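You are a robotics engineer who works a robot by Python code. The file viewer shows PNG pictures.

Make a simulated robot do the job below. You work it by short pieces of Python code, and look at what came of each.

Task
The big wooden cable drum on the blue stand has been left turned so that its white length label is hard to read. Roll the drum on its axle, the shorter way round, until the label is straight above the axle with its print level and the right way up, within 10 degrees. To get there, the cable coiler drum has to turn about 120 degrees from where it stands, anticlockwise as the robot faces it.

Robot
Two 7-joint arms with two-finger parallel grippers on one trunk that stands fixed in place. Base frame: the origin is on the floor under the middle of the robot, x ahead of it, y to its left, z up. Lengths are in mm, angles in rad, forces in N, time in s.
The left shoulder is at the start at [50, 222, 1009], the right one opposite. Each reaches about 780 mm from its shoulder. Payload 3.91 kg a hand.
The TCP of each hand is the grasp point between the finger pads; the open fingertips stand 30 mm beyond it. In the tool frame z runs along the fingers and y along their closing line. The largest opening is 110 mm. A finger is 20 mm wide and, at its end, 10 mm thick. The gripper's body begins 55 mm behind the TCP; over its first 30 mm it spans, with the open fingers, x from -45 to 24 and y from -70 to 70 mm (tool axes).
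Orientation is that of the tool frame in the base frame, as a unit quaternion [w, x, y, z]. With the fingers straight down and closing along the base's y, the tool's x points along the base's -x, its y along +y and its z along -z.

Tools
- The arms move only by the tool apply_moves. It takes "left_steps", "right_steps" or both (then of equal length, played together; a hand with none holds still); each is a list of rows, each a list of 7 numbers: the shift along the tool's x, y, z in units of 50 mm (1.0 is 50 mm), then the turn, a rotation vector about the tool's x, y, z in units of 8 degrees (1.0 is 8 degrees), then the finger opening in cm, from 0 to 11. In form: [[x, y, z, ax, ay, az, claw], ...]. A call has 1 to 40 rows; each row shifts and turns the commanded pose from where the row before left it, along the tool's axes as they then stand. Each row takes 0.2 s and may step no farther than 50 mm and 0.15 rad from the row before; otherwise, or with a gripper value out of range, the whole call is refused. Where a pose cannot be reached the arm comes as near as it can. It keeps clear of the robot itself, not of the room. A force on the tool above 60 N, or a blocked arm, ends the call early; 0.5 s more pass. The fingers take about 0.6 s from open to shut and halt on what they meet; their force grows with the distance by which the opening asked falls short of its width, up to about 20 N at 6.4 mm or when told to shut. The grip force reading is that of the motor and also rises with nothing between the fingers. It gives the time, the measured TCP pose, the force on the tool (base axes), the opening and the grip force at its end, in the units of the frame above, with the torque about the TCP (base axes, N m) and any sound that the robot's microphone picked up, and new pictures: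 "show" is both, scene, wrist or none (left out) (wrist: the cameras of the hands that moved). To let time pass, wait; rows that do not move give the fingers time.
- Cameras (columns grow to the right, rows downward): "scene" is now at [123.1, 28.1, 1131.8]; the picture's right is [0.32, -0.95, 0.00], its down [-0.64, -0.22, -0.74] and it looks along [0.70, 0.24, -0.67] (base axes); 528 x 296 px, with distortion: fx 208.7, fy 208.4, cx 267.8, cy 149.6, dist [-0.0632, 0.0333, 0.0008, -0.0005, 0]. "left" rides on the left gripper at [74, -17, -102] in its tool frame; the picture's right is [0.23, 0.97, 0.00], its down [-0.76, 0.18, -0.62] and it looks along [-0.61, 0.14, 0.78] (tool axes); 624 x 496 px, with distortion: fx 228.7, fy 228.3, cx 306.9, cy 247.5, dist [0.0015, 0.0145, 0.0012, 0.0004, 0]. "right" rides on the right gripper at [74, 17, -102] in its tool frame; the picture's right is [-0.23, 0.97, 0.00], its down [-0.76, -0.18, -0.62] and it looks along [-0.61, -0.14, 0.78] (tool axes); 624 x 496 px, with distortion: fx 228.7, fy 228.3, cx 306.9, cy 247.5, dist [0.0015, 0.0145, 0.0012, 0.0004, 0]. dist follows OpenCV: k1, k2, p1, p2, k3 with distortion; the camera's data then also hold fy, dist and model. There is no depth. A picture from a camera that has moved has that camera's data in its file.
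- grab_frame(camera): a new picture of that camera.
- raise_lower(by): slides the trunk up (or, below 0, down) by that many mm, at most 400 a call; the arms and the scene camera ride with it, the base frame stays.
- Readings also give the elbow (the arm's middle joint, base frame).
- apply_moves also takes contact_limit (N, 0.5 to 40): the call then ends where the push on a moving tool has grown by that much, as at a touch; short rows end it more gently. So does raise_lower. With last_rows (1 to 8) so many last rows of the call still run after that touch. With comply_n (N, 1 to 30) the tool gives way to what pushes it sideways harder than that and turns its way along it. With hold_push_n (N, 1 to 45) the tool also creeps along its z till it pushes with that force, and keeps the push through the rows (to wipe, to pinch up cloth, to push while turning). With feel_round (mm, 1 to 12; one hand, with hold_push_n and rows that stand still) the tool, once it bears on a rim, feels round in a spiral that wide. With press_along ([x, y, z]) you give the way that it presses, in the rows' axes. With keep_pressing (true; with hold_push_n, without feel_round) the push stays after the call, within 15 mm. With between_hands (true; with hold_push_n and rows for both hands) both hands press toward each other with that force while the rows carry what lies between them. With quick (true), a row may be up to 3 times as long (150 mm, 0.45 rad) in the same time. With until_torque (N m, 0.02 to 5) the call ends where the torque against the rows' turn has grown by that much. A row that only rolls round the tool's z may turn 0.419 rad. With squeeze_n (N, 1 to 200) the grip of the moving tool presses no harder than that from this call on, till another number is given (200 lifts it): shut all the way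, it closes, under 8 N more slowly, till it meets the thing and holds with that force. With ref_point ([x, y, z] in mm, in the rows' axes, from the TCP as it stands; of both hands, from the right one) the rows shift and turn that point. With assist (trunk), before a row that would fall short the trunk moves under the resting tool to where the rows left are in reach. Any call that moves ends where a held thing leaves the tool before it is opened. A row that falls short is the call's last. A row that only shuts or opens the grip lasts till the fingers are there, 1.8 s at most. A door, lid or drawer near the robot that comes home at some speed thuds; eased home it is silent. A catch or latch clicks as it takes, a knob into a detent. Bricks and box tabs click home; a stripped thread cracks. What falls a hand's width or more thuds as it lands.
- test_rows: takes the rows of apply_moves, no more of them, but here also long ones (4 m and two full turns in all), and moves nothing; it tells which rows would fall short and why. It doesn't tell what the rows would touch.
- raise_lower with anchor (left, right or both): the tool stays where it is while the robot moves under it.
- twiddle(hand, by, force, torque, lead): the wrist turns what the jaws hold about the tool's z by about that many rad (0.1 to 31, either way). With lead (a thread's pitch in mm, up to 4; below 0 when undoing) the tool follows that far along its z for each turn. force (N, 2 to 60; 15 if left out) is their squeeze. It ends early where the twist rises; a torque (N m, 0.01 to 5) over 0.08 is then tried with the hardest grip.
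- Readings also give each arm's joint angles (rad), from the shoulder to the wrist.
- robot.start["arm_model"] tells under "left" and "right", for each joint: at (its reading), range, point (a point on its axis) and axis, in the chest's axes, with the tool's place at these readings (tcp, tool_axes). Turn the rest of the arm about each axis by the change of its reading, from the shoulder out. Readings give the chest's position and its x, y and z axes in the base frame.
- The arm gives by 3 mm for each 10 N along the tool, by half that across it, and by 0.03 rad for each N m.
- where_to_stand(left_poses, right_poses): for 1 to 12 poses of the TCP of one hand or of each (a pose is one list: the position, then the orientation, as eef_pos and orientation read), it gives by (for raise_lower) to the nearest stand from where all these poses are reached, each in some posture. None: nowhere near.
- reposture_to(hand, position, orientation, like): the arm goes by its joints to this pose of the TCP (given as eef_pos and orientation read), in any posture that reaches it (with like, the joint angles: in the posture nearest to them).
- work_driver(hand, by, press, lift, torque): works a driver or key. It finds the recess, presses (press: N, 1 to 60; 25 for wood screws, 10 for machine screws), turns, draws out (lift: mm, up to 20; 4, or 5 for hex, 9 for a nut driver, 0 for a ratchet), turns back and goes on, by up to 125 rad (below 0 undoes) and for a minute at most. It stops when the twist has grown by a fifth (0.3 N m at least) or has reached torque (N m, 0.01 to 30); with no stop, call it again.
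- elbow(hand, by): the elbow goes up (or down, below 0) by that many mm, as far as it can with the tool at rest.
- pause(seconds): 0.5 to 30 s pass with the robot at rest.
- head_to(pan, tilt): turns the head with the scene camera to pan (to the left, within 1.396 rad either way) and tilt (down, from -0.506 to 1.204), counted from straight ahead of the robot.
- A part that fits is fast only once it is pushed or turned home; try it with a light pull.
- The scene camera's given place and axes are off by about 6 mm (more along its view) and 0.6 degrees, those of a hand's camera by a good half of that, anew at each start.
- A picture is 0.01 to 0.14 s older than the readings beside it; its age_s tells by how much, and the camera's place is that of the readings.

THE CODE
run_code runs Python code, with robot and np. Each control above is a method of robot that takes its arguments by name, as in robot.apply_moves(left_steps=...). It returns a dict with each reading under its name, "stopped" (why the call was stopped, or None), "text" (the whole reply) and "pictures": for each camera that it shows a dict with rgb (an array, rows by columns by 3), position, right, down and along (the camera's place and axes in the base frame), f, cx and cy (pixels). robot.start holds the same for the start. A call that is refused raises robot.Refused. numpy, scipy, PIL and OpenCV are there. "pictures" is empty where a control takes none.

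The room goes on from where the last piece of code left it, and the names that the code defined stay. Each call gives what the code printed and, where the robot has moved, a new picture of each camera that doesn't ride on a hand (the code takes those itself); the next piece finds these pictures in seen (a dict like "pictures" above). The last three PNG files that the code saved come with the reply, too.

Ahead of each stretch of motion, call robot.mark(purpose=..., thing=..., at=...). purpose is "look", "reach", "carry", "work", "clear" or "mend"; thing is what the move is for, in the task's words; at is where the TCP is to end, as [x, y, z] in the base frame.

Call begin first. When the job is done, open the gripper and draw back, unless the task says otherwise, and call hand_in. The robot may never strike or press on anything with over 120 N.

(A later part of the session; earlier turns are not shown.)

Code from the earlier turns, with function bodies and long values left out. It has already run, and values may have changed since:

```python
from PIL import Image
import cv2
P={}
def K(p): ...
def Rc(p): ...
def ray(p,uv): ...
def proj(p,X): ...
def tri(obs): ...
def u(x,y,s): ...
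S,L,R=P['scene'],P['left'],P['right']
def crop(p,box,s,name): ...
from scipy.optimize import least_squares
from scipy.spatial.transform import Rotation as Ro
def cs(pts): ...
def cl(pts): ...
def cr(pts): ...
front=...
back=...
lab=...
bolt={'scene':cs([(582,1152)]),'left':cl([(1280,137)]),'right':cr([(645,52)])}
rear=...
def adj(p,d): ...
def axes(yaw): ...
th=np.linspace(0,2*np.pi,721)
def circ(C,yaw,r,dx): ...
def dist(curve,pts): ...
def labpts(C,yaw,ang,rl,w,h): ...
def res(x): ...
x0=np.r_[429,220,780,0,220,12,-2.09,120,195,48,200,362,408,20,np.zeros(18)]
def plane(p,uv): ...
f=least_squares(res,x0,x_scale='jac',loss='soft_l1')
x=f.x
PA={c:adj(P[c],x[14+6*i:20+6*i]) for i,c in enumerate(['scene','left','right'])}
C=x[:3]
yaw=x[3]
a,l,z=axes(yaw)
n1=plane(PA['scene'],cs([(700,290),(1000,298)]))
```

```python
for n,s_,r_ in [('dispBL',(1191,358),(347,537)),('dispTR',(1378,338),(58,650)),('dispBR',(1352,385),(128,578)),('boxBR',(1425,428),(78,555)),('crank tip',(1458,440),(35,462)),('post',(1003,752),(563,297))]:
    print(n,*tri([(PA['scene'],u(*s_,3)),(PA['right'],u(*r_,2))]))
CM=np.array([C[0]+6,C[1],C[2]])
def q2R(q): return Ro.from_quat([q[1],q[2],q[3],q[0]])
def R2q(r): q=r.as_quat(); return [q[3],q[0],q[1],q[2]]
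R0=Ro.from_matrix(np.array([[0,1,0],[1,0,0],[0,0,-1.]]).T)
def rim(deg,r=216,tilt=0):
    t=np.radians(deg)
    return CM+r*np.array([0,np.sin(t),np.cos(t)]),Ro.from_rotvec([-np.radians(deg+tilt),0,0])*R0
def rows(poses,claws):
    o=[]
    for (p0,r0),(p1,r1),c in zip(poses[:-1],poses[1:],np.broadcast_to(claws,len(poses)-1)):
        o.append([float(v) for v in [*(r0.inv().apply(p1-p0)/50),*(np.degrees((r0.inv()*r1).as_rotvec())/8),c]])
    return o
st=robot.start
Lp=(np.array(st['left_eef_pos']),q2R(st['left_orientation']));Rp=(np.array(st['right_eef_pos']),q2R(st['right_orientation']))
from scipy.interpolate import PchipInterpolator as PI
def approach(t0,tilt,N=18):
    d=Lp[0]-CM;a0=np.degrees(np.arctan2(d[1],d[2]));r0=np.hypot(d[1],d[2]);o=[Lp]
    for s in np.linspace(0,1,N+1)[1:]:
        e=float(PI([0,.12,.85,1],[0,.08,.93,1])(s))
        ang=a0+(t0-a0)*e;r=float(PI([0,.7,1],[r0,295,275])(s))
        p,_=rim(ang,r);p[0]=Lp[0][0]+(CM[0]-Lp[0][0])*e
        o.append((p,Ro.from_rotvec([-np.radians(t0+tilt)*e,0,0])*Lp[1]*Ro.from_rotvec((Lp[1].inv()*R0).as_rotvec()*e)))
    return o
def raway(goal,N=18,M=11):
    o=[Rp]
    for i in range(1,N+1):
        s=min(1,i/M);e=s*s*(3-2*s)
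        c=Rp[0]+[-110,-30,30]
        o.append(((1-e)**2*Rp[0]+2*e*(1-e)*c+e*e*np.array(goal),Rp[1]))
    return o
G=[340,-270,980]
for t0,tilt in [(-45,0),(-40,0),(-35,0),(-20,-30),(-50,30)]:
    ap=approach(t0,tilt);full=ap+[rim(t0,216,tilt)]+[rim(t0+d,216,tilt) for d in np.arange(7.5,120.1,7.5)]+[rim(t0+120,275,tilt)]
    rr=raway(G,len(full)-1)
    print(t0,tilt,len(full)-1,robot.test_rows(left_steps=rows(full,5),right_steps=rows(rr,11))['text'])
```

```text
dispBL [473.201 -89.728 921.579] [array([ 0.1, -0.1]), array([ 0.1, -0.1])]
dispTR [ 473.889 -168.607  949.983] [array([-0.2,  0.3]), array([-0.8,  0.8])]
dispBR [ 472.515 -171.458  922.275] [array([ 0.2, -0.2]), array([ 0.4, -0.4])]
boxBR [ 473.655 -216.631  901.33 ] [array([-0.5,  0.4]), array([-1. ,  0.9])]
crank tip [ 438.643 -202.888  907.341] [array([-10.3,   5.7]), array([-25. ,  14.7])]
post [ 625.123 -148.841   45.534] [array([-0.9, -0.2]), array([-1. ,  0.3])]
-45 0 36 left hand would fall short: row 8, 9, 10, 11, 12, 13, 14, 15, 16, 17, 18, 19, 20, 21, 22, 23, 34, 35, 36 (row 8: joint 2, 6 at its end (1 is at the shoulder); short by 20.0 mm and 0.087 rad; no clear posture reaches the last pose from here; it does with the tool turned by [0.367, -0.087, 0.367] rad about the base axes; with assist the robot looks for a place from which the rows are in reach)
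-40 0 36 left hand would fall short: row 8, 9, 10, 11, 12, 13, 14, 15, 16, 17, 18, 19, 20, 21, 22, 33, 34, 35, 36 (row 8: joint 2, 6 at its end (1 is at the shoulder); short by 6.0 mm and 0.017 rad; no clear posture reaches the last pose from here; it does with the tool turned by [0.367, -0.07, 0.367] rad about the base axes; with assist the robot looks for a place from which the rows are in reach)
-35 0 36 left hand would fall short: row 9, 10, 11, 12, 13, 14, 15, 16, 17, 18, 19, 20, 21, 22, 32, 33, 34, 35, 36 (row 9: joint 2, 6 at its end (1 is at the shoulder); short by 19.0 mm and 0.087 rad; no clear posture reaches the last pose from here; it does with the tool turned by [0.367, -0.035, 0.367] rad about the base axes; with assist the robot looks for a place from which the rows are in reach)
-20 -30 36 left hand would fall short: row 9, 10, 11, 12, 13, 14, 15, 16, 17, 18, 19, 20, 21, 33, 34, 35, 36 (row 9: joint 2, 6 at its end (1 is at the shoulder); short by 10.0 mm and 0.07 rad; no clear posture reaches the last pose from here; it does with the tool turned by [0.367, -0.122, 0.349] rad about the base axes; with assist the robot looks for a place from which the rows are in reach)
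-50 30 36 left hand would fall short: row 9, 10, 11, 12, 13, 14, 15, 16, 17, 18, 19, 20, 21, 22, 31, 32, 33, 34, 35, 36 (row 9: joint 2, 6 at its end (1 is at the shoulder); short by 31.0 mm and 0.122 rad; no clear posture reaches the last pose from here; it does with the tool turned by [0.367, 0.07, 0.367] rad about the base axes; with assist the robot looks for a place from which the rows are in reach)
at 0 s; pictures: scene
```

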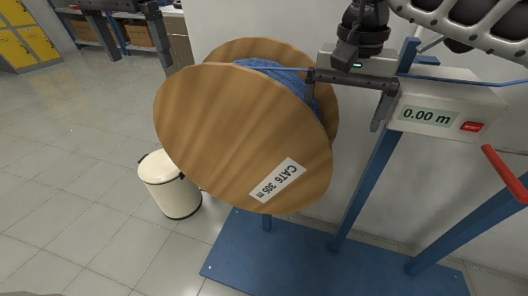

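```python
AM=robot.start['arm_model']
def rod(ax,t):
    k=np.array([[0,-ax[2],ax[1]],[ax[2],0,-ax[0]],[-ax[1],ax[0],0]]);return np.eye(3)+np.sin(t)*k+(1-np.cos(t))*k@k
MM={h:{k:np.array(v) for k,v in AM[h].items()} for h in AM}
def fk(h,q,cz=1008.7):
    m=MM[h];Rm=np.eye(3);t=np.array([.5,0,cz]);pts=[];axs=[]
    for i in range(7):
        p=m['point'][i];ax=m['axis'][i]/np.linalg.norm(m['axis'][i]);pts.append(Rm@p+t);axs.append(Rm@ax)
        r=rod(ax,q[i]-m['at'][i]);t=t+Rm@(p-r@p);Rm=Rm@r
    return Rm@m['tcp']+t,Rm@m['tool_axes'].T,np.array(pts),np.array(axs)
def ik(h,pose,q,cz=1008.7,mar=.03,it=60):
    m=MM[h];lo=m['range'][:,0]+mar;hi=m['range'][:,1]-mar;q=np.clip(np.array(q,float),lo,hi);T=pose[1].as_matrix()
    for k in range(it):
        p,Rm,pts,axs=fk(h,q,cz)
        e=np.r_[(pose[0]-p)/300,cv2.Rodrigues(T@Rm.T)[0].ravel()]
        if np.linalg.norm(e)<1e-3: break
        J=np.r_[np.cross(axs,p-pts).T/300,axs.T]
        for _ in range(3):
            dq=J.T@np.linalg.solve(J@J.T+1e-3*np.eye(6),e)
            b=((q<=lo+1e-9)&(dq<0))|((q>=hi-1e-9)&(dq>0))
            if not b.any():break
            J[:,b]=0
        q=np.clip(q+dq*min(1,.3/max(abs(dq).max(),1e-9)),lo,hi)
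    return q,np.linalg.norm(e)
import time;t_=time.time()
angs=np.arange(-80,221,10)
print(' '*12,''.join('|' if a_%90==0 else ' ' for a_ in angs))
for dz in [150,100,50,0,-50,-100,-150,-200,-250]:
    for tilt in [-45,-30,0,30,45]:
        ok={}
        for seq in [angs[angs>=60-tilt],angs[angs<60-tilt][::-1]]:
            q=MM['left']['at']
            for an in seq:
                q,e=ik('left',rim(an,213,tilt),q,1008.7+dz,it=30);ok[an]=e<4e-3
        print('%5d %5d '%(dz,tilt),''.join('#' if ok[a_] else '.' for a_ in angs),[int(a_) for a_ in angs if ok[a_]][::max(1,sum(ok.values())-1)])
print(time.time()-t_)
```

```text
|        |        |    
  150   -45  ..........#####................ [20, 60]
  150   -30  .........######................ [10, 60]
  150     0  ........#####.................. [0, 40]
  150    30  ......#####.................... [-20, 20]
  150    45  ......####..................... [-20, 10]
  100   -45  ..........######............... [20, 70]
  100   -30  .........######................ [10, 60]
  100     0  .......#######................. [-10, 50]
  100    30  ......#####.................... [-20, 20]
  100    45  .....#####..................... [-30, 10]
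   50   -45  .........########.............. [10, 80]
   50   -30  .........#######............... [10, 70]
   50     0  .......#######................. [-10, 50]
   50    30  ......######................... [-20, 30]
   50    45  .....#####..................... [-30, 10]
    0   -45  ..........#######.............. [20, 80]
    0   -30  .........#######............... [10, 70]
    0     0  .......#######................. [-10, 50]
    0    30  ......######................... [-20, 30]
    0    45  .....######.................... [-30, 20]
  -50   -45  ..........########............. [20, 90]
  -50   -30  .........########.............. [10, 80]
  -50     0  ........#######................ [0, 60]
  -50    30  ......######................... [-20, 30]
  -50    45  .....######.................... [-30, 20]
 -100   -45  ..........########............. [20, 90]
 -100   -30  ..........#######.............. [20, 80]
 -100     0  ........#######................ [0, 60]
 -100    30  ......######................... [-20, 30]
 -100    45  ......#####.................... [-20, 20]
 -150   -45  ...........########....#....... [30, 150]
 -150   -30  ..........#######.............. [20, 80]
 -150     0  .........######................ [10, 60]
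 -150    30  .......#####................... [-10, 30]
 -150    45  ......#####.....##............. [-20, 90]
 -200   -45  ............#######....######## [40, 220]
 -200   -30  ...........#######....##....... [30, 150]
 -200     0  ..........#####................ [20, 60]
 -200    30  ........#####.....##........... [0, 110]
 -200    45  .......####......########...... [-10, 160]
 -250   -45  .............######....######## [50, 220]
 -250   -30  .............#####....########. [50, 210]
 -250     0  ....................########... [120, 190]
 -250    30  .........####.................. [10, 40]
 -250    45  ........####................... [0, 30]
7.606314182281494
at 0 s; pictures: none, as the robot has not moved
```

```python
FL=Ro.from_rotvec([0,0,np.pi])
def rim(deg,r=216,tilt=0,flip=False):
    t=np.radians(deg);Rr=Ro.from_rotvec([-np.radians(deg+tilt),0,0])*R0
    return CM+r*np.array([0,np.sin(t),np.cos(t)]),(Rr*FL if flip else Rr)
q=MM['left']['at']
for an in [20,30,40,50,60,70]:
    q,e=ik('left',rim(an),q);print(an,q,round(e,3),fk('left',q)[2][3])
q=MM['left']['at']
for an in [20,10,0,-10,-20,-30]:
    q,e=ik('left',rim(an),q);print(an,q,round(e,3),fk('left',q)[2][3])
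for j4 in [.04,.2,.4,.6,1,1.5]:
    q=MM['left']['at'].copy();q[3]=j4;pts=fk('left',q)[2];print(j4,np.linalg.norm(pts[5]-pts[1]))
rng=np.random.default_rng(0);t_=time.time()
for h,angs,dzs in [('left',np.arange(-70,121,10),[100,0,-100]),('right',np.arange(-150,21,10),[0])]:
  for dz in dzs:
    for flip in [False,True]:
        ok=[]
        for an in angs:
            for k in range(10):
                q,e=ik(h,rim(an,215,0,flip),rng.uniform(*MM[h]['range'].T) if k else q,1008.7+dz,it=35)
                if e<4e-3: ok.append(int(an));break
        print(h,dz,flip,ok)
print(time.time()-t_)
```

```text
20 [-0.722  2.13   0.9    1.626  2.295 -1.474 -1.095] 0.0 [ 172.816  466.241 1128.893]
30 [-0.783  2.004  0.904  1.553  2.369 -1.478 -1.256] 0.0 [ 157.327  485.791 1098.54 ]
40 [-0.878  1.92   0.907  1.448  2.481 -1.492 -1.437] 0.001 [ 148.169  496.423 1073.705]
50 [-1.015  1.887  0.907  1.311  2.639 -1.523 -1.638] 0.001 [ 148.373  500.119 1055.02 ]
60 [-1.122  1.89   0.835  1.189  2.832 -1.565 -1.839] 0.027 [ 153.148  500.11  1043.241]
70 [-1.122  1.766  0.817  1.28   2.832 -1.534 -1.879] 0.189 [ 121.408  511.296 1027.654]
20 [-0.722  2.13   0.9    1.626  2.295 -1.474 -1.095] 0.0 [ 172.816  466.241 1128.893]
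10 [-0.689  2.289  0.9    1.668  2.249 -1.479 -0.951] 0.0 [ 192.133  436.032 1160.947]
0 [-0.681  2.472  0.902  1.675  2.223 -1.496 -0.825] 0.0 [ 213.083  394.67  1189.764]
-10 [-1.035  2.536  1.394  1.649  1.924 -1.821 -0.56 ] 0.0 [ 272.259  375.55  1136.251]
-20 [-1.122  2.536  1.49   1.77   1.814 -1.912 -0.442] 0.154 [ 281.79  375.35 1118.3 ]
-30 [-1.122  2.536  1.452  1.87   1.765 -1.931 -0.381] 0.317 [ 282.083  375.412 1117.593]
0.04 586.2438735704204
0.2 586.6355532215719
0.4 581.8516611275011
0.6 571.2557165866524
1 533.108601451632
1.5 455.8096089039741
left 100 False [-50, -40, -30, -20, -10, 0, 10, 20, 30, 40, 50, 60, 70]
left 100 True [-50, -40, -30, -20, -10, 0, 10, 20, 30, 40, 50, 60, 70]
left 0 False [-50, -40, -30, -20, -10, 0, 10, 20, 30, 40, 50, 60, 70, 80]
left 0 True [-40, -30, -20, -10, 0, 10, 20, 30, 40, 50, 60, 70, 80]
left -100 False [-50, -40, -30, -20, -10, 0, 10, 20, 30, 40, 50, 60, 70, 80]
left -100 True [-50, -40, -30, -20, -10, 0, 10, 20, 30, 40, 50, 60, 70, 80]
right 0 False [-120, -110, -100, -90, -80, -70, -60, -50, -40, -30, -20, -10]
right 0 True [-120, -110, -100, -90, -80, -70, -60, -50, -40, -30, -20, -10]
4.4601967334747314
at 0 s; pictures: none, as the robot has not moved
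```

```python
def ease(N,ramp=2):
    w=np.array([min(1,(i+1)/(ramp+1),(N-i)/(ramp+1)) for i in range(N)]);return np.cumsum(w)/w.sum()
def approach(t0,tilt,rg=215,N=19,M=14):
    d=Lp[0]-CM;a0=np.degrees(np.arctan2(d[1],d[2]));r0=np.hypot(d[1],d[2]);o=[Lp]
    E=np.r_[ease(M),np.ones(N-M)];rv=(Lp[1].inv()*rim(t0,rg,tilt)[1]).as_rotvec()
    for i,e in enumerate(E):
        r=float(PI([0,9,M,N-1,N],[r0,288,262,rg+5,rg])(i+1))
        p,_=rim(a0+(t0-a0)*e,r);p[0]=Lp[0][0]+(CM[0]-Lp[0][0])*e
        o.append((p,Lp[1]*Ro.from_rotvec(rv*e)))
    return o
def raway(goal,N=19,M=9):
    o=[Rp];c=Rp[0]+[-3,0,75]
    for e in np.r_[ease(M),np.ones(N-M)]:
        o.append(((1-e)**2*Rp[0]+2*e*(1-e)*c+e*e*np.array(goal),Rp[1]))
    return o
G=[400,-70,1020]
for t0,tilt in [(-5,0),(0,-10),(3,-15),(5,-15),(7,-20),(10,-30),(13,-30)]:
    ap=approach(t0,tilt);sk=[rim(t0+d,215,tilt) for d in np.arange(0,60.1,10)]
    full=ap+sk[1:]+sk[::-1][1:]+sk[1:]+[(sk[-1][0]+sk[-1][1].apply([0,0,-50]),sk[-1][1]),(sk[-1][0]+sk[-1][1].apply([0,0,-85])+[-60,0,20],sk[-1][1])]
    print(t0,tilt,len(full)-1,robot.test_rows(left_steps=rows(full,5),right_steps=rows(raway(G,len(full)-1),11))['text'])
for p,_ in raway(G)[:10]:
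    tip=p+[0,65,-30];print(p,'left tip radius',np.hypot(*(tip-CM)[1:]).round(),'right tip y',(p[1]-65).round(),'finger max x',(p[0]+10).round())
```

```text
-5 0 39 every row is in reach
0 -10 39 every row is in reach
3 -15 39 every row is in reach
5 -15 39 every row is in reach
7 -20 39 every row is in reach
10 -30 39 every row is in reach
13 -30 39 every row is in reach
[466.6   1.9 929.6] left tip radius 191.0 right tip y -63.0 finger max x 477.0
[466.177   1.737 936.608] left tip radius 196.0 right tip y -63.0 finger max x 476.0
[464.506   0.433 949.812] left tip radius 206.0 right tip y -65.0 finger max x 475.0
[459.939  -3.969 967.592] left tip radius 222.0 right tip y -69.0 finger max x 470.0
[452.898 -11.306 982.939] left tip radius 238.0 right tip y -76.0 finger max x 463.0
[443.384 -21.578 995.853] left tip radius 254.0 right tip y -87.0 finger max x 453.0
[ 431.396  -34.784 1006.335] left tip radius 271.0 right tip y -100.0 finger max x 441.0
[ 416.935  -50.924 1014.384] left tip radius 288.0 right tip y -116.0 finger max x 427.0
[ 405.92   -63.315 1018.398] left tip radius 299.0 right tip y -128.0 finger max x 416.0
[ 400.  -70. 1020.] left tip radius 305.0 right tip y -135.0 finger max x 410.0
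at 0 s; pictures: scene
```

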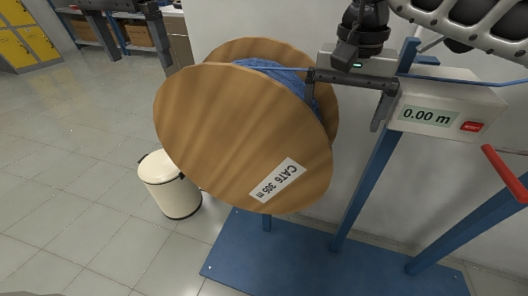

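```python
T0,TILT=5,-15
def raway(goal,N=19,M=9):
    o=[Rp];c=Rp[0]+[-4,0,90]
    for e in np.r_[ease(M),np.ones(N-M)]:
        o.append(((1-e)**2*Rp[0]+2*e*(1-e)*c+e*e*np.array(goal),Rp[1]))
    return o
G=[395,-50,1025]
ap=approach(T0,TILT);cw=np.r_[11-6.5*ease(12),np.full(7,4.5)]
def clear(pose,gap):
    pts=np.array([[x_,s*(gap/2+y_),z_] for x_ in(-10,10) for s in(-1,1) for y_ in(0,6,12) for z_ in np.arange(-55,31,5)])
    W=pose[0]+pose[1].apply(pts);r=np.hypot(*(W-CM)[:,1:].T)
    fl=np.hypot(np.maximum(abs(W[:,0]-CM[0])-6,0),np.maximum(r-221,0))
    co=np.hypot(np.maximum(CM[0]-W[:,0],0),np.maximum(r-177,0))
    return round(fl.min()),round(co.min())
cL=[clear(p,c*10) for p,c in zip(ap[1:],cw)];cR=[clear(p,110) for p in raway(G)[:10]]
print(cL,cR)
tr=robot.test_rows(left_steps=rows(ap,cw),right_steps=rows(raway(G),11))['text'];print(tr)
def show(r,cams=('left',)):
    print(r['text'])
    for c in cams:
        p=r['pictures'].get(c) or robot.grab_frame(camera=c)['pictures'][c]
        im=Image.fromarray(p['rgb']); s=3 if c=='scene' else 2
        im.resize((im.width*s,im.height*s),Image.LANCZOS).save(c+'.png')
if tr.startswith('every') and min(c[0] for c in cL+cR)>=10:
    robot.mark(purpose='reach',thing='cable drum',at=[float(v) for v in ap[-1][0]])
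    r=robot.apply_moves(left_steps=rows(ap,cw),right_steps=rows(raway(G),11),show='wrist');show(r)
```

```text
[(17, 61), (20, 63), (25, 67), (31, 71), (34, 75), (36, 78), (38, 80), (38, 80), (38, 80), (36, 79), (33, 74), (28, 68), (23, 61), (19, 53), (17, 44), (16, 32), (16, 20), (16, 11), (16, 6)] [(15, 12), (15, 18), (13, 30), (8, 47), (20, 64), (35, 79), (49, 93), (62, 106), (71, 116), (77, 121)]
every row is in reach
at 0 s; pictures: scene
```

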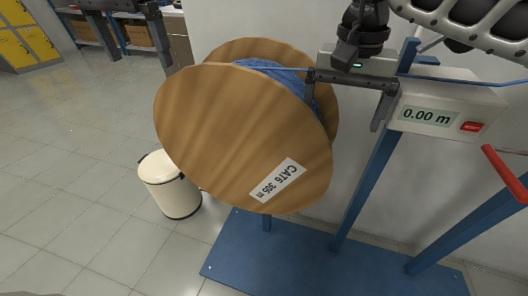

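```python
RG=217
def raway(goal,N=19,M=10):
    o=[Rp];c1=Rp[0]+[0,0,60];c2=Rp[0]+[-4,-8,92]
    for e in np.r_[ease(M),np.ones(N-M)]:
        o.append(((1-e)**3*Rp[0]+3*e*(1-e)**2*c1+3*e*e*(1-e)*c2+e**3*np.array(goal),Rp[1]))
    return o
G=[400,-50,1025]
ap=approach(T0,TILT,RG)
cL=[clear(p,c*10) for p,c in zip(ap[1:],cw)];cR=[clear(p,110) for p in raway(G)[:11]]
print(cL,cR)
tr=robot.test_rows(left_steps=rows(ap,cw),right_steps=rows(raway(G),11))['text'];print(tr)
if tr.startswith('every') and min(c[0] for c in cL+cR)>=10:
    robot.mark(purpose='reach',thing='cable drum',at=[float(v) for v in ap[-1][0]])
    r=robot.apply_moves(left_steps=rows(ap,cw),right_steps=rows(raway(G),11),show='wrist');show(r)
    print(ap[-1][0],R2q(ap[-1][1]))
```

```text
[(17, 61), (20, 63), (25, 67), (31, 71), (34, 75), (36, 78), (38, 80), (38, 80), (38, 80), (36, 79), (33, 74), (28, 67), (23, 61), (19, 53), (17, 44), (16, 33), (16, 22), (16, 13), (16, 8)] [(15, 12), (15, 17), (15, 27), (14, 42), (16, 56), (26, 69), (38, 82), (50, 94), (61, 105), (70, 114), (75, 119)]
every row is in reach
time_s: 4.3
left_eef_pos: [435.6, 229.4, 990.8]
left_orientation: [-0.06, 0.706, 0.703, 0.061]
left_contact_force: [0.0, 0.4, -0.3]
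left_torque: [0.02, -0.01, 0.0]
left_finger_gap: 44.2
left_finger_force: 0.0
left_joint angles: [-0.745, 2.473, 0.993, 1.681, 2.065, -1.641, -0.768]
left_elbow: [222.8, 393.2, 1180.0]
right_eef_pos: [399.1, -49.9, 1023.7]
right_orientation: [0.0, 0.001, 1.0, 0.0]
right_contact_force: [0.6, -0.2, -0.2]
right_torque: [0.01, 0.0, 0.01]
right_finger_gap: 109.8
right_finger_force: 0.1
right_joint angles: [2.054, 0.37, -1.513, 1.583, -1.107, 1.787, -1.864]
right_elbow: [300.8, -311.7, 1141.0]
left joints allow a turn about the tool's z of: [2.269, -3.84]
right joints allow a turn about the tool's z of: [5.411, -1.222]
trunk travel left (down, up): [-251.0, 231.0]
chest position: [0.6, 0.0, 1009.2]
chest axes: [[1.0, 0.0, -0.0001], [0.0, 1.0, 0.0], [0.0001, 0.0, 1.0]]
head pan, tilt: [0.326, 0.738]
[435.567 229.821 990.567] [np.float64(-0.06162841671621937), np.float64(0.704416026402759), np.float64(0.7044160264027586), np.float64(0.06162841671621937)]
at 4 s; pictures: scene, left.png
```

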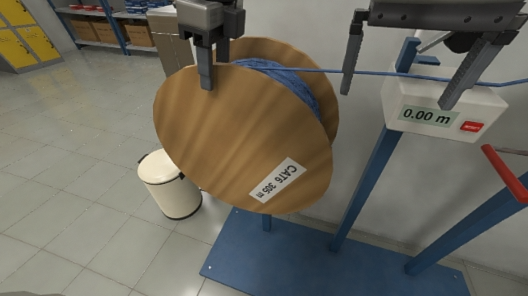

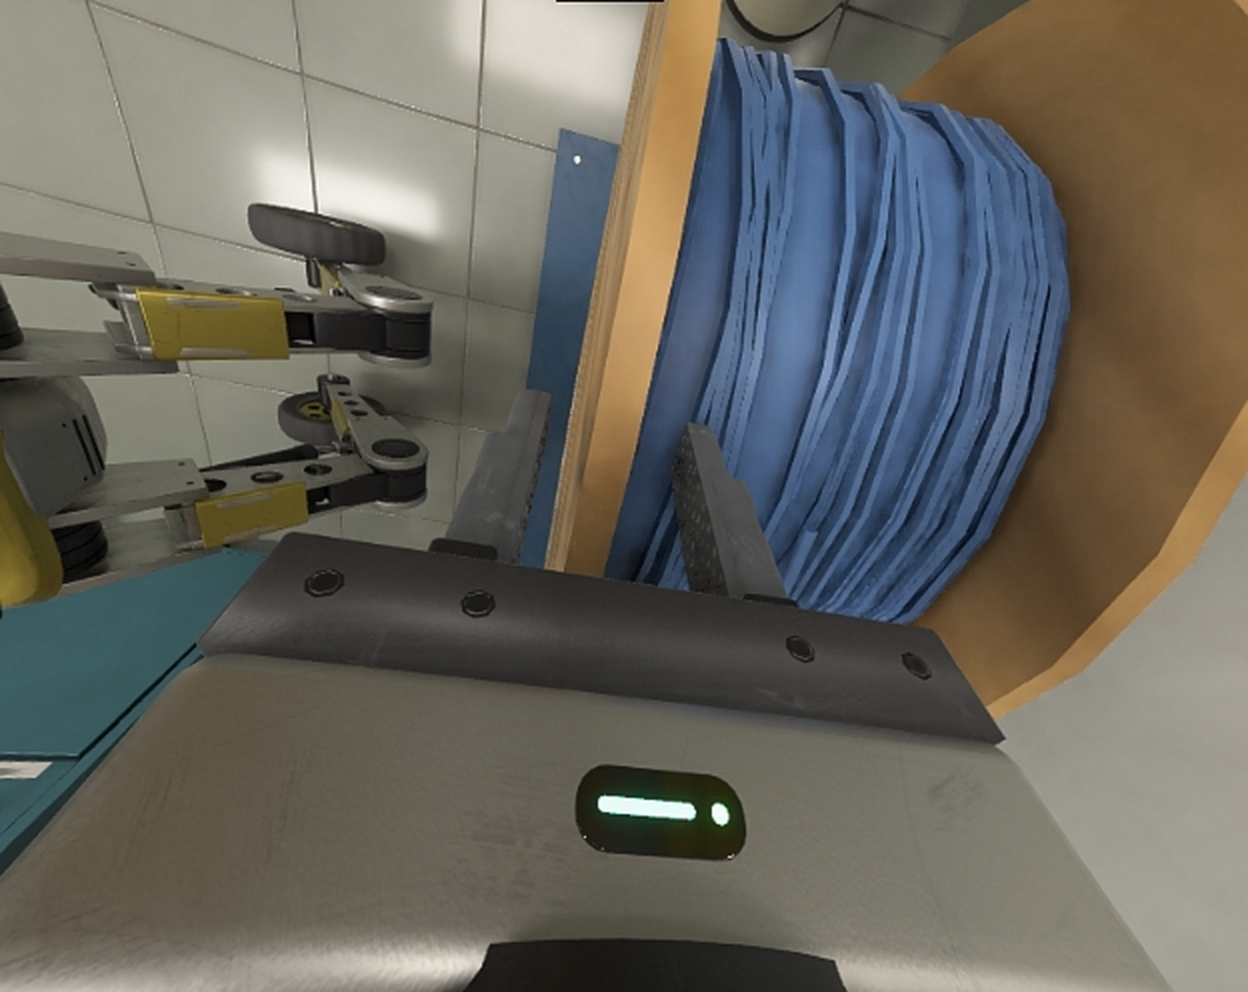

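```python
p=r['pictures']['left']
def hitcyl(p,uv,rad=220.3):
    o=p['position']-CM;out=[]
    for d in ray(p,uv):
        A=d[1:]@d[1:];B=o[1:]@d[1:];Cc=o[1:]@o[1:]-rad**2;out.append(p['position']+d*(-B-np.sqrt(B*B-A*Cc))/A)
    return np.array(out)
fr=hitcyl(p,[u(566,568,2),u(597,400,2),u(635,200,2)]);bk=hitcyl(p,[u(605,572,2),u(648,400,2),u(690,200,2)])
print(fr,bk);mid=(fr[:,0].mean()+bk[:,0].mean())/2;print(mid)
if abs(mid-CM[0])<2:
    robot.mark(purpose='reach',thing='cable drum',at=[float(v) for v in ap[-1][0]])
    r=robot.apply_moves(left_steps=[[0,0,0,0,0,0,0]],show='wrist');show(r)
```

```text
[[425.809 199.788 994.412]
 [424.662 250.614 991.085]
 [424.525 294.62  978.168]] [[437.434 200.548 994.449]
 [437.262 253.147 990.605]
 [437.088 297.555 976.937]]
431.1301149356763
at 4 s; pictures: none, as the robot has not moved
```

```python
cur=(np.array(r['left_eef_pos']),q2R(r['left_orientation']))
pts=np.array([[10,s*22.1,z_] for s in(-1,1) for z_ in (30,0)]+[[-10,s*22.1,30] for s in(-1,1)])
uv=proj(p,cur[0]+cur[1].apply(pts));print((uv+.5)*2-.5)
box=(220,170,400,310);s=7
im=np.array(Image.fromarray(p['rgb']).crop(box).resize((180*s,140*s),Image.BICUBIC))
for q in uv: cv2.circle(im,tuple(int(v) for v in (q-box[:2]+.5)*s),3,(255,0,0),-1)
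Image.fromarray(im).save('a.png');print(p['position'],cur[1].inv().apply(p['position']-cur[0]))
```

```text
[[557.066 384.109]
 [545.463 434.827]
 [693.877 413.408]
 [708.986 467.169]
 [547.951 438.56 ]
 [674.655 463.485]]
[ 417.   284.3 1102.7] [  73.098  -18.721 -100.934]
at 4 s; pictures: a.png
```

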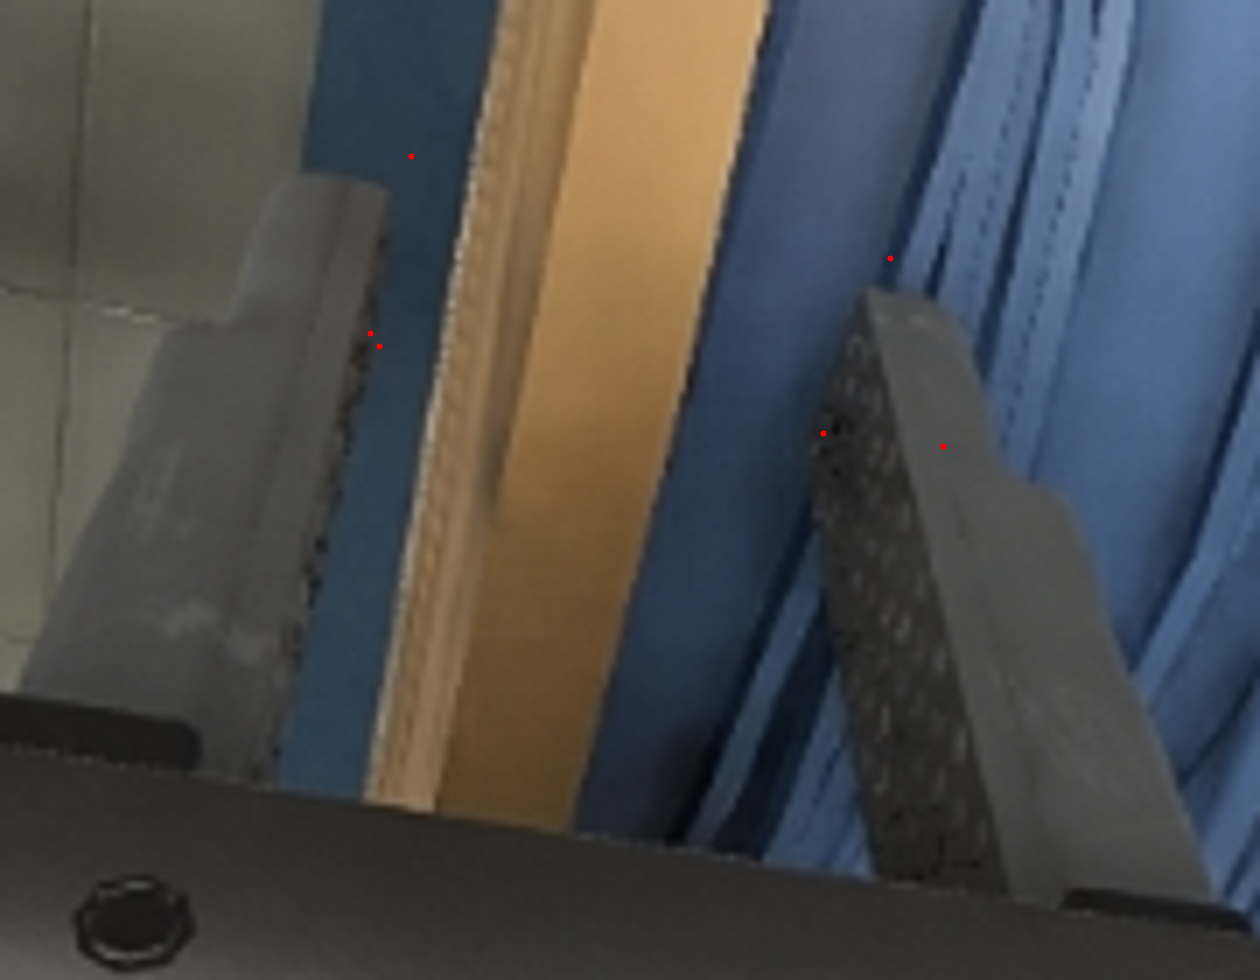

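```python
pL2=p
Mrel=(cur[1]*Lp[1].inv())
def res2(x):
    o=list(res(x));C=x[:3];yaw,rr,t=x[3:6];dr=x[10]
    d=x[20:26];p2=adj(pL2,np.r_[Mrel.apply(d[:3]),Mrel.apply(d[3:])])
    U=lambda L_:np.array([u(a_,b_,2) for a_,b_ in L_])
    o+=dist(proj(p2,circ(C,yaw,rr,0)[np.r_[660:720,0:120]]),U([(566,568),(597,400),(635,200)]))
    o+=dist(proj(p2,circ(C,yaw,rr,t)[np.r_[660:720,0:120]]),U([(605,572),(648,400),(690,200)]))
    o+=dist(proj(p2,circ(C,yaw,rr,dr)),U([(905,95),(955,45),(1020,7),(985,700),(1052,665),(1158,553)]))
    o+=list((proj(p2,x[11:14])[0]-u(577,159,2))/.5)
    for s_,obs in [(-1,[(383,200),(290,650)]),(1,[(870,300),(1005,870)])]:
        ln=proj(p2,cur[0]+cur[1].apply([[9,s_*22.1,40],[9,s_*22.1,-55]]))
        o+=list(np.array(dist(ln,[u(a_,b_,7)+box[:2] for a_,b_ in obs])))
    return np.array(o)
f2=least_squares(res2,x,x_scale='jac',loss='soft_l1',f_scale=2);x2=f2.x
print(x2[:14],np.degrees(x2[[3,6]]),x2[14:].reshape(3,6),f2.fun[-18:])
print(np.sqrt(np.diag(np.linalg.inv(f2.jac.T@f2.jac)))[:14])
```

```text
[426.25  211.378 772.807   0.    221.142  12.239  -2.095 109.941 202.745  49.369 181.034 359.497 411.151  25.424] [   0.028 -120.051] [[ -2.799  -0.46  -11.18    0.003   0.007  -0.006]
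 [ -4.797   0.756   1.445  -0.     -0.006  -0.001]
 [ -2.553   0.276  -0.56   -0.002   0.      0.003]] [ 0.793 -1.186 -1.392  0.385  0.306  0.241 -2.001  0.492 -1.534 -2.961  0.816 -0.428  0.348 -0.09   1.807  0.14  -0.828 -0.657]
[ 0.422  0.721  2.472  0.003  1.242  0.243  0.003  0.771  1.367  0.63   1.271  1.117  2.093 11.638]
at 4 s; pictures: none, as the robot has not moved
```

```python
CM=np.array([432.5,211.0,774.2]);cmd=ap[-1];g=rim(T0,RG,TILT)
robot.mark(purpose='reach',thing='cable drum',at=[float(v) for v in g[0]])
r=robot.apply_moves(left_steps=rows([cmd,g],2.5)+[[0,0,0,0,0,0,0]],show='wrist');cmd=g;show(r)
```

```text
time_s: 4.9
left_eef_pos: [432.1, 228.8, 990.9]
left_orientation: [-0.061, 0.705, 0.704, 0.061]
left_contact_force: [-2.2, -0.5, -0.2]
left_torque: [0.07, 0.09, 0.11]
left_finger_gap: 11.9
left_finger_force: 19.7
left_joint angles: [-0.738, 2.466, 0.991, 1.696, 2.066, -1.642, -0.759]
left_elbow: [222.7, 396.1, 1181.9]
right_eef_pos: [400.2, -49.6, 1025.3]
right_orientation: [0.0, 0.001, 1.0, 0.0]
right_contact_force: [-0.2, -0.2, 0.2]
right_torque: [-0.03, 0.02, 0.02]
right_finger_gap: 109.8
right_finger_force: 0.0
right_joint angles: [2.056, 0.37, -1.513, 1.581, -1.107, 1.787, -1.864]
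right_elbow: [300.8, -311.7, 1141.0]
left joints allow a turn about the tool's z of: [2.269, -3.84]
trunk travel left (down, up): [-251.0, 231.0]
chest position: [0.4, 0.0, 1009.1]
chest axes: [[1.0, 0.0, 0.0002], [0.0, 1.0, 0.0001], [-0.0002, -0.0001, 1.0]]
head pan, tilt: [0.326, 0.738]
at 5 s; pictures: scene, left.png
```

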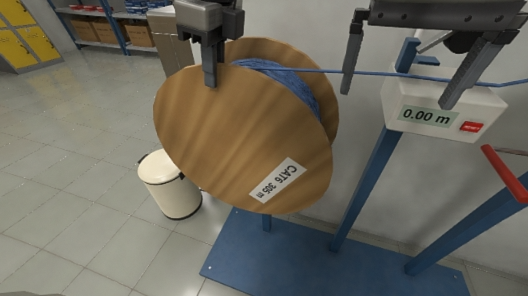

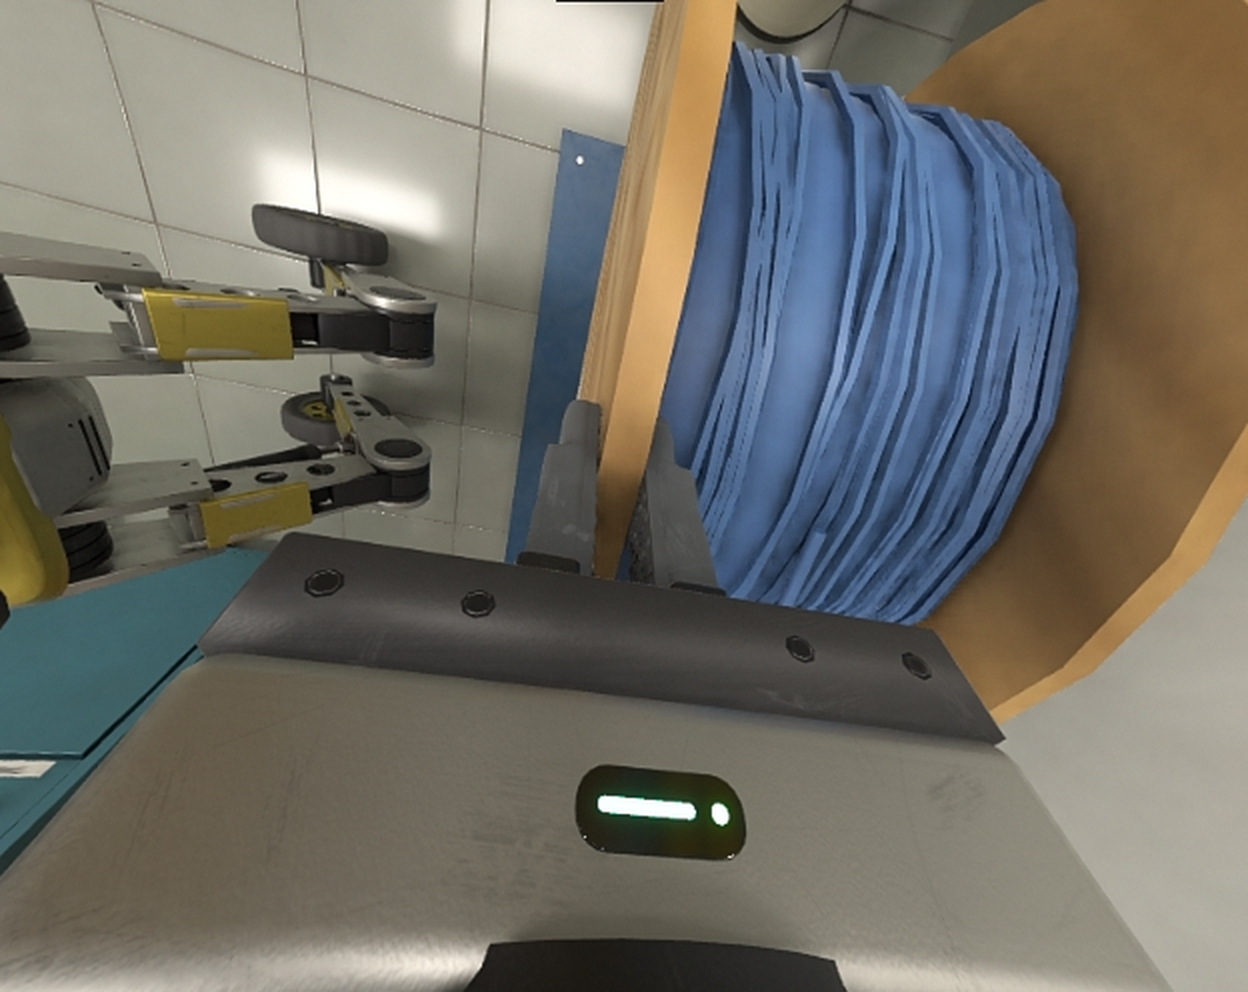

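```python
sk=[cmd]+[rim(T0+60*e,RG,TILT) for e in ease(18,3)]
tr=robot.test_rows(left_steps=rows(sk,0))['text'];print(tr)
def label(p=None):
    p=p or robot.grab_frame(camera='scene')['pictures']['scene'];pa=adj(p,x2[14:20])
    g=np.arange(-230,230.);Y,Z=np.meshgrid(-g,-g)
    W=np.c_[np.full(Y.size,x2[0]-.5),x2[1]+Y.ravel(),x2[2]+Z.ravel()]
    m=proj(pa,W).reshape(460,460,2).astype(np.float32);im=cv2.remap(p['rgb'],m[...,0],m[...,1],cv2.INTER_CUBIC)
    Image.fromarray(im).resize((920,920),Image.BICUBIC).save('face.png')
    hsv=cv2.cvtColor(im,cv2.COLOR_RGB2HSV);mk=((hsv[...,1]<75)&(hsv[...,2]>100)&(np.hypot(Y,Z)<180)).astype(np.uint8)
    c=max(cv2.findContours(mk,cv2.RETR_EXTERNAL,cv2.CHAIN_APPROX_NONE)[0],key=cv2.contourArea);(cx,cy),wh,an=cv2.minAreaRect(c)
    ang=np.degrees(np.arctan2(230-cx,230-cy));print('label at',round(ang,1),'radius',round(np.hypot(230-cx,230-cy),1),wh,an);return ang
label()
if tr.startswith('every'):
    robot.mark(purpose='work',thing='cable drum',at=[float(v) for v in sk[-1][0]])
    r=robot.apply_moves(left_steps=rows(sk,0),show='wrist');cmd=sk[-1];show(r);print(r['stopped'],cmd[0]);la=label()
```

```text
every row is in reach
label at -120.1 radius 109.8 (51.78274154663086, 203.65554809570312) 29.9456844329834
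time_s: 8.8
left_eef_pos: [430.7, 404.0, 866.8]
left_orientation: [0.303, 0.639, 0.638, -0.304]
left_contact_force: [-1.6, -9.3, 0.0]
left_torque: [-0.45, 0.11, 0.07]
left_finger_gap: 12.0
left_finger_force: 19.9
left_joint angles: [-1.077, 1.906, 0.778, 1.213, 2.719, -1.51, -1.833]
left_elbow: [152.7, 497.2, 1051.8]
right_eef_pos: [400.2, -49.9, 1025.0]
right_orientation: [0.0, 0.001, 1.0, 0.0]
right_contact_force: [0.2, 0.1, 0.0]
right_torque: [-0.02, -0.02, 0.01]
right_finger_gap: 109.8
right_finger_force: 0.0
right_joint angles: [2.056, 0.37, -1.513, 1.583, -1.107, 1.787, -1.864]
right_elbow: [300.8, -311.7, 1141.0]
left joints allow a turn about the tool's z of: [1.222, -4.887]
trunk travel left (down, up): [-251.0, 231.0]
chest position: [0.4, -0.5, 1009.1]
chest axes: [[1.0, 0.0, 0.0001], [0.0, 1.0, 0.0007], [-0.0001, -0.0007, 1.0]]
head pan, tilt: [0.326, 0.738]
None [432.5   407.669 865.908]
label at -59.0 radius 110.1 (202.15660095214844, 51.749046325683594) 59.322723388671875
at 9 s; pictures: scene, left.png, face.png
```

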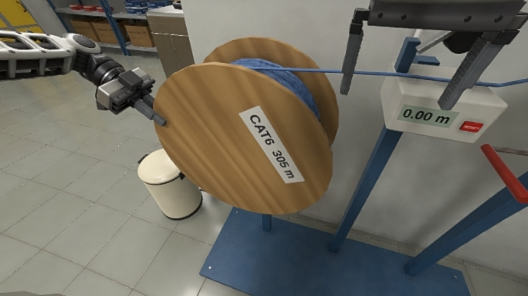

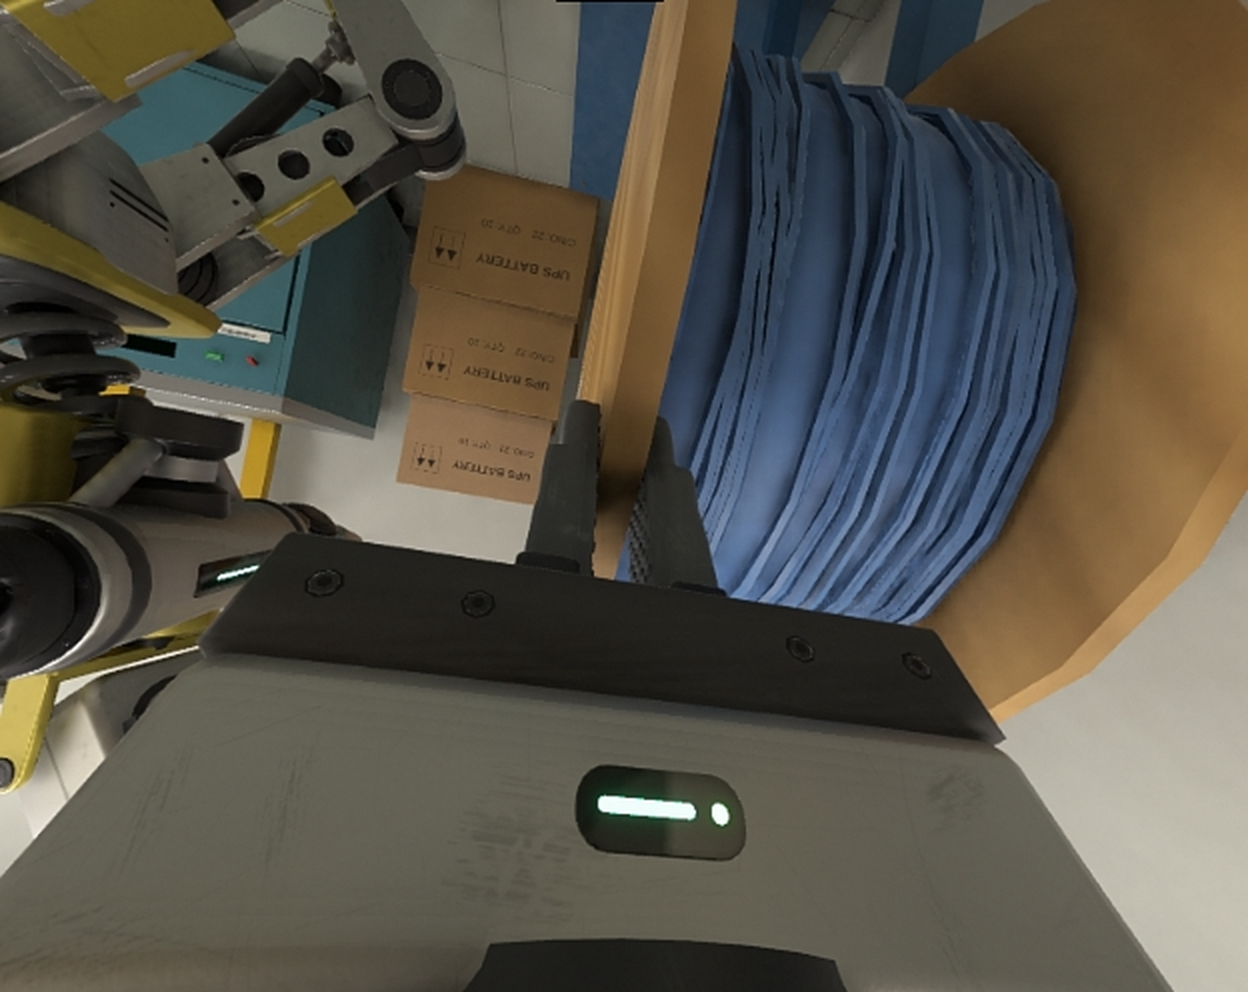

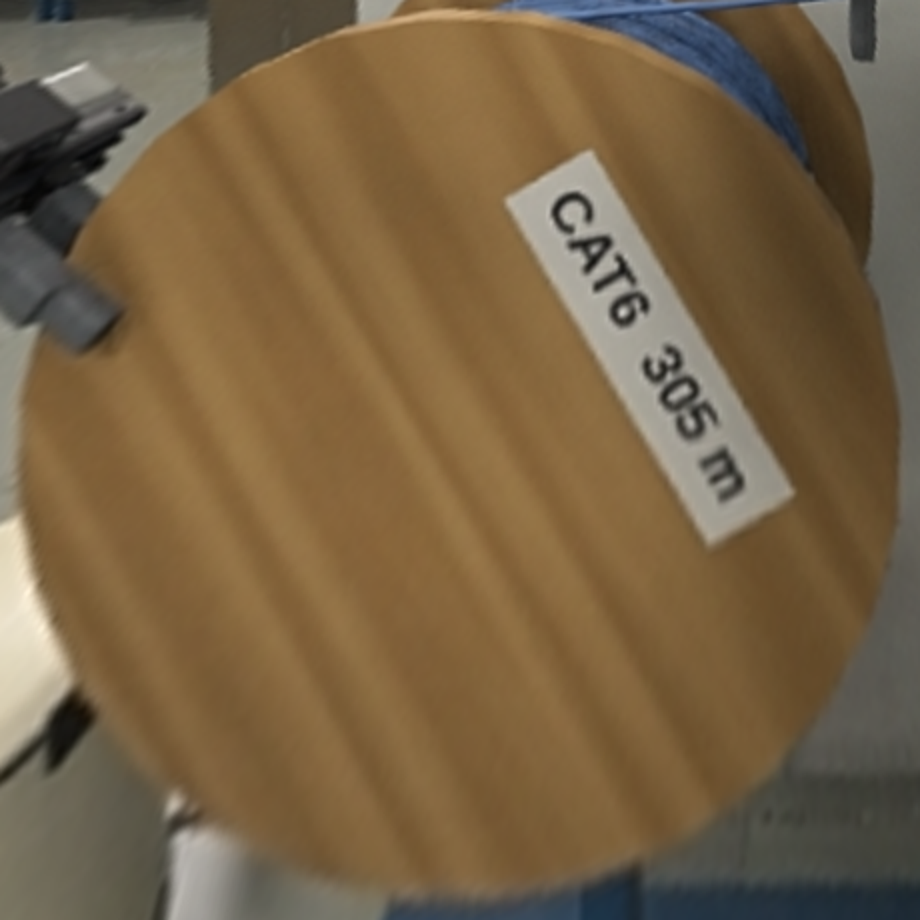

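```python
CM=np.array([431.8,210.0,774.2])
bk=[cmd,cmd]+[rim(T0+60*(1-e),RG+6*np.sin(np.pi*e),TILT) for e in ease(11,2)]
tr=robot.test_rows(left_steps=rows(bk,4.2))['text'];print(tr)
if tr.startswith('every'):
    robot.mark(purpose='reach',thing='cable drum',at=[float(v) for v in bk[-1][0]])
    r=robot.apply_moves(left_steps=rows(bk,4.2),show='wrist');cmd=bk[-1];show(r);print(r['stopped'],cmd[0]);la=label()
```

```text
every row is in reach
time_s: 12.8
left_eef_pos: [431.0, 227.9, 990.5]
left_orientation: [-0.061, 0.703, 0.706, 0.063]
left_contact_force: [-0.5, -0.3, -0.5]
left_torque: [-0.02, 0.01, 0.02]
left_finger_gap: 42.2
left_finger_force: 0.2
left_joint angles: [-0.686, 2.498, 0.911, 1.705, 2.107, -1.588, -0.775]
left_elbow: [215.2, 386.6, 1195.5]
right_eef_pos: [400.3, -49.7, 1025.0]
right_orientation: [0.0, 0.001, 1.0, 0.0]
right_contact_force: [0.7, -0.5, 0.4]
right_torque: [0.0, -0.01, -0.02]
right_finger_gap: 109.8
right_finger_force: 0.1
right_joint angles: [2.054, 0.372, -1.513, 1.583, -1.108, 1.787, -1.864]
right_elbow: [299.0, -313.4, 1145.7]
left joints allow a turn about the tool's z of: [2.269, -3.84]
trunk travel left (down, up): [-252.0, 231.0]
chest position: [-0.9, 0.4, 1009.4]
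chest axes: [[1.0, 0.0, 0.0], [0.0, 1.0, -0.0001], [0.0, 0.0001, 1.0]]
head pan, tilt: [0.326, 0.738]
None [431.8   228.913 990.374]
label at -58.7 radius 110.0 (202.0253448486328, 51.62106704711914) 59.03623962402344
at 13 s; pictures: scene, left.png, face.png
```

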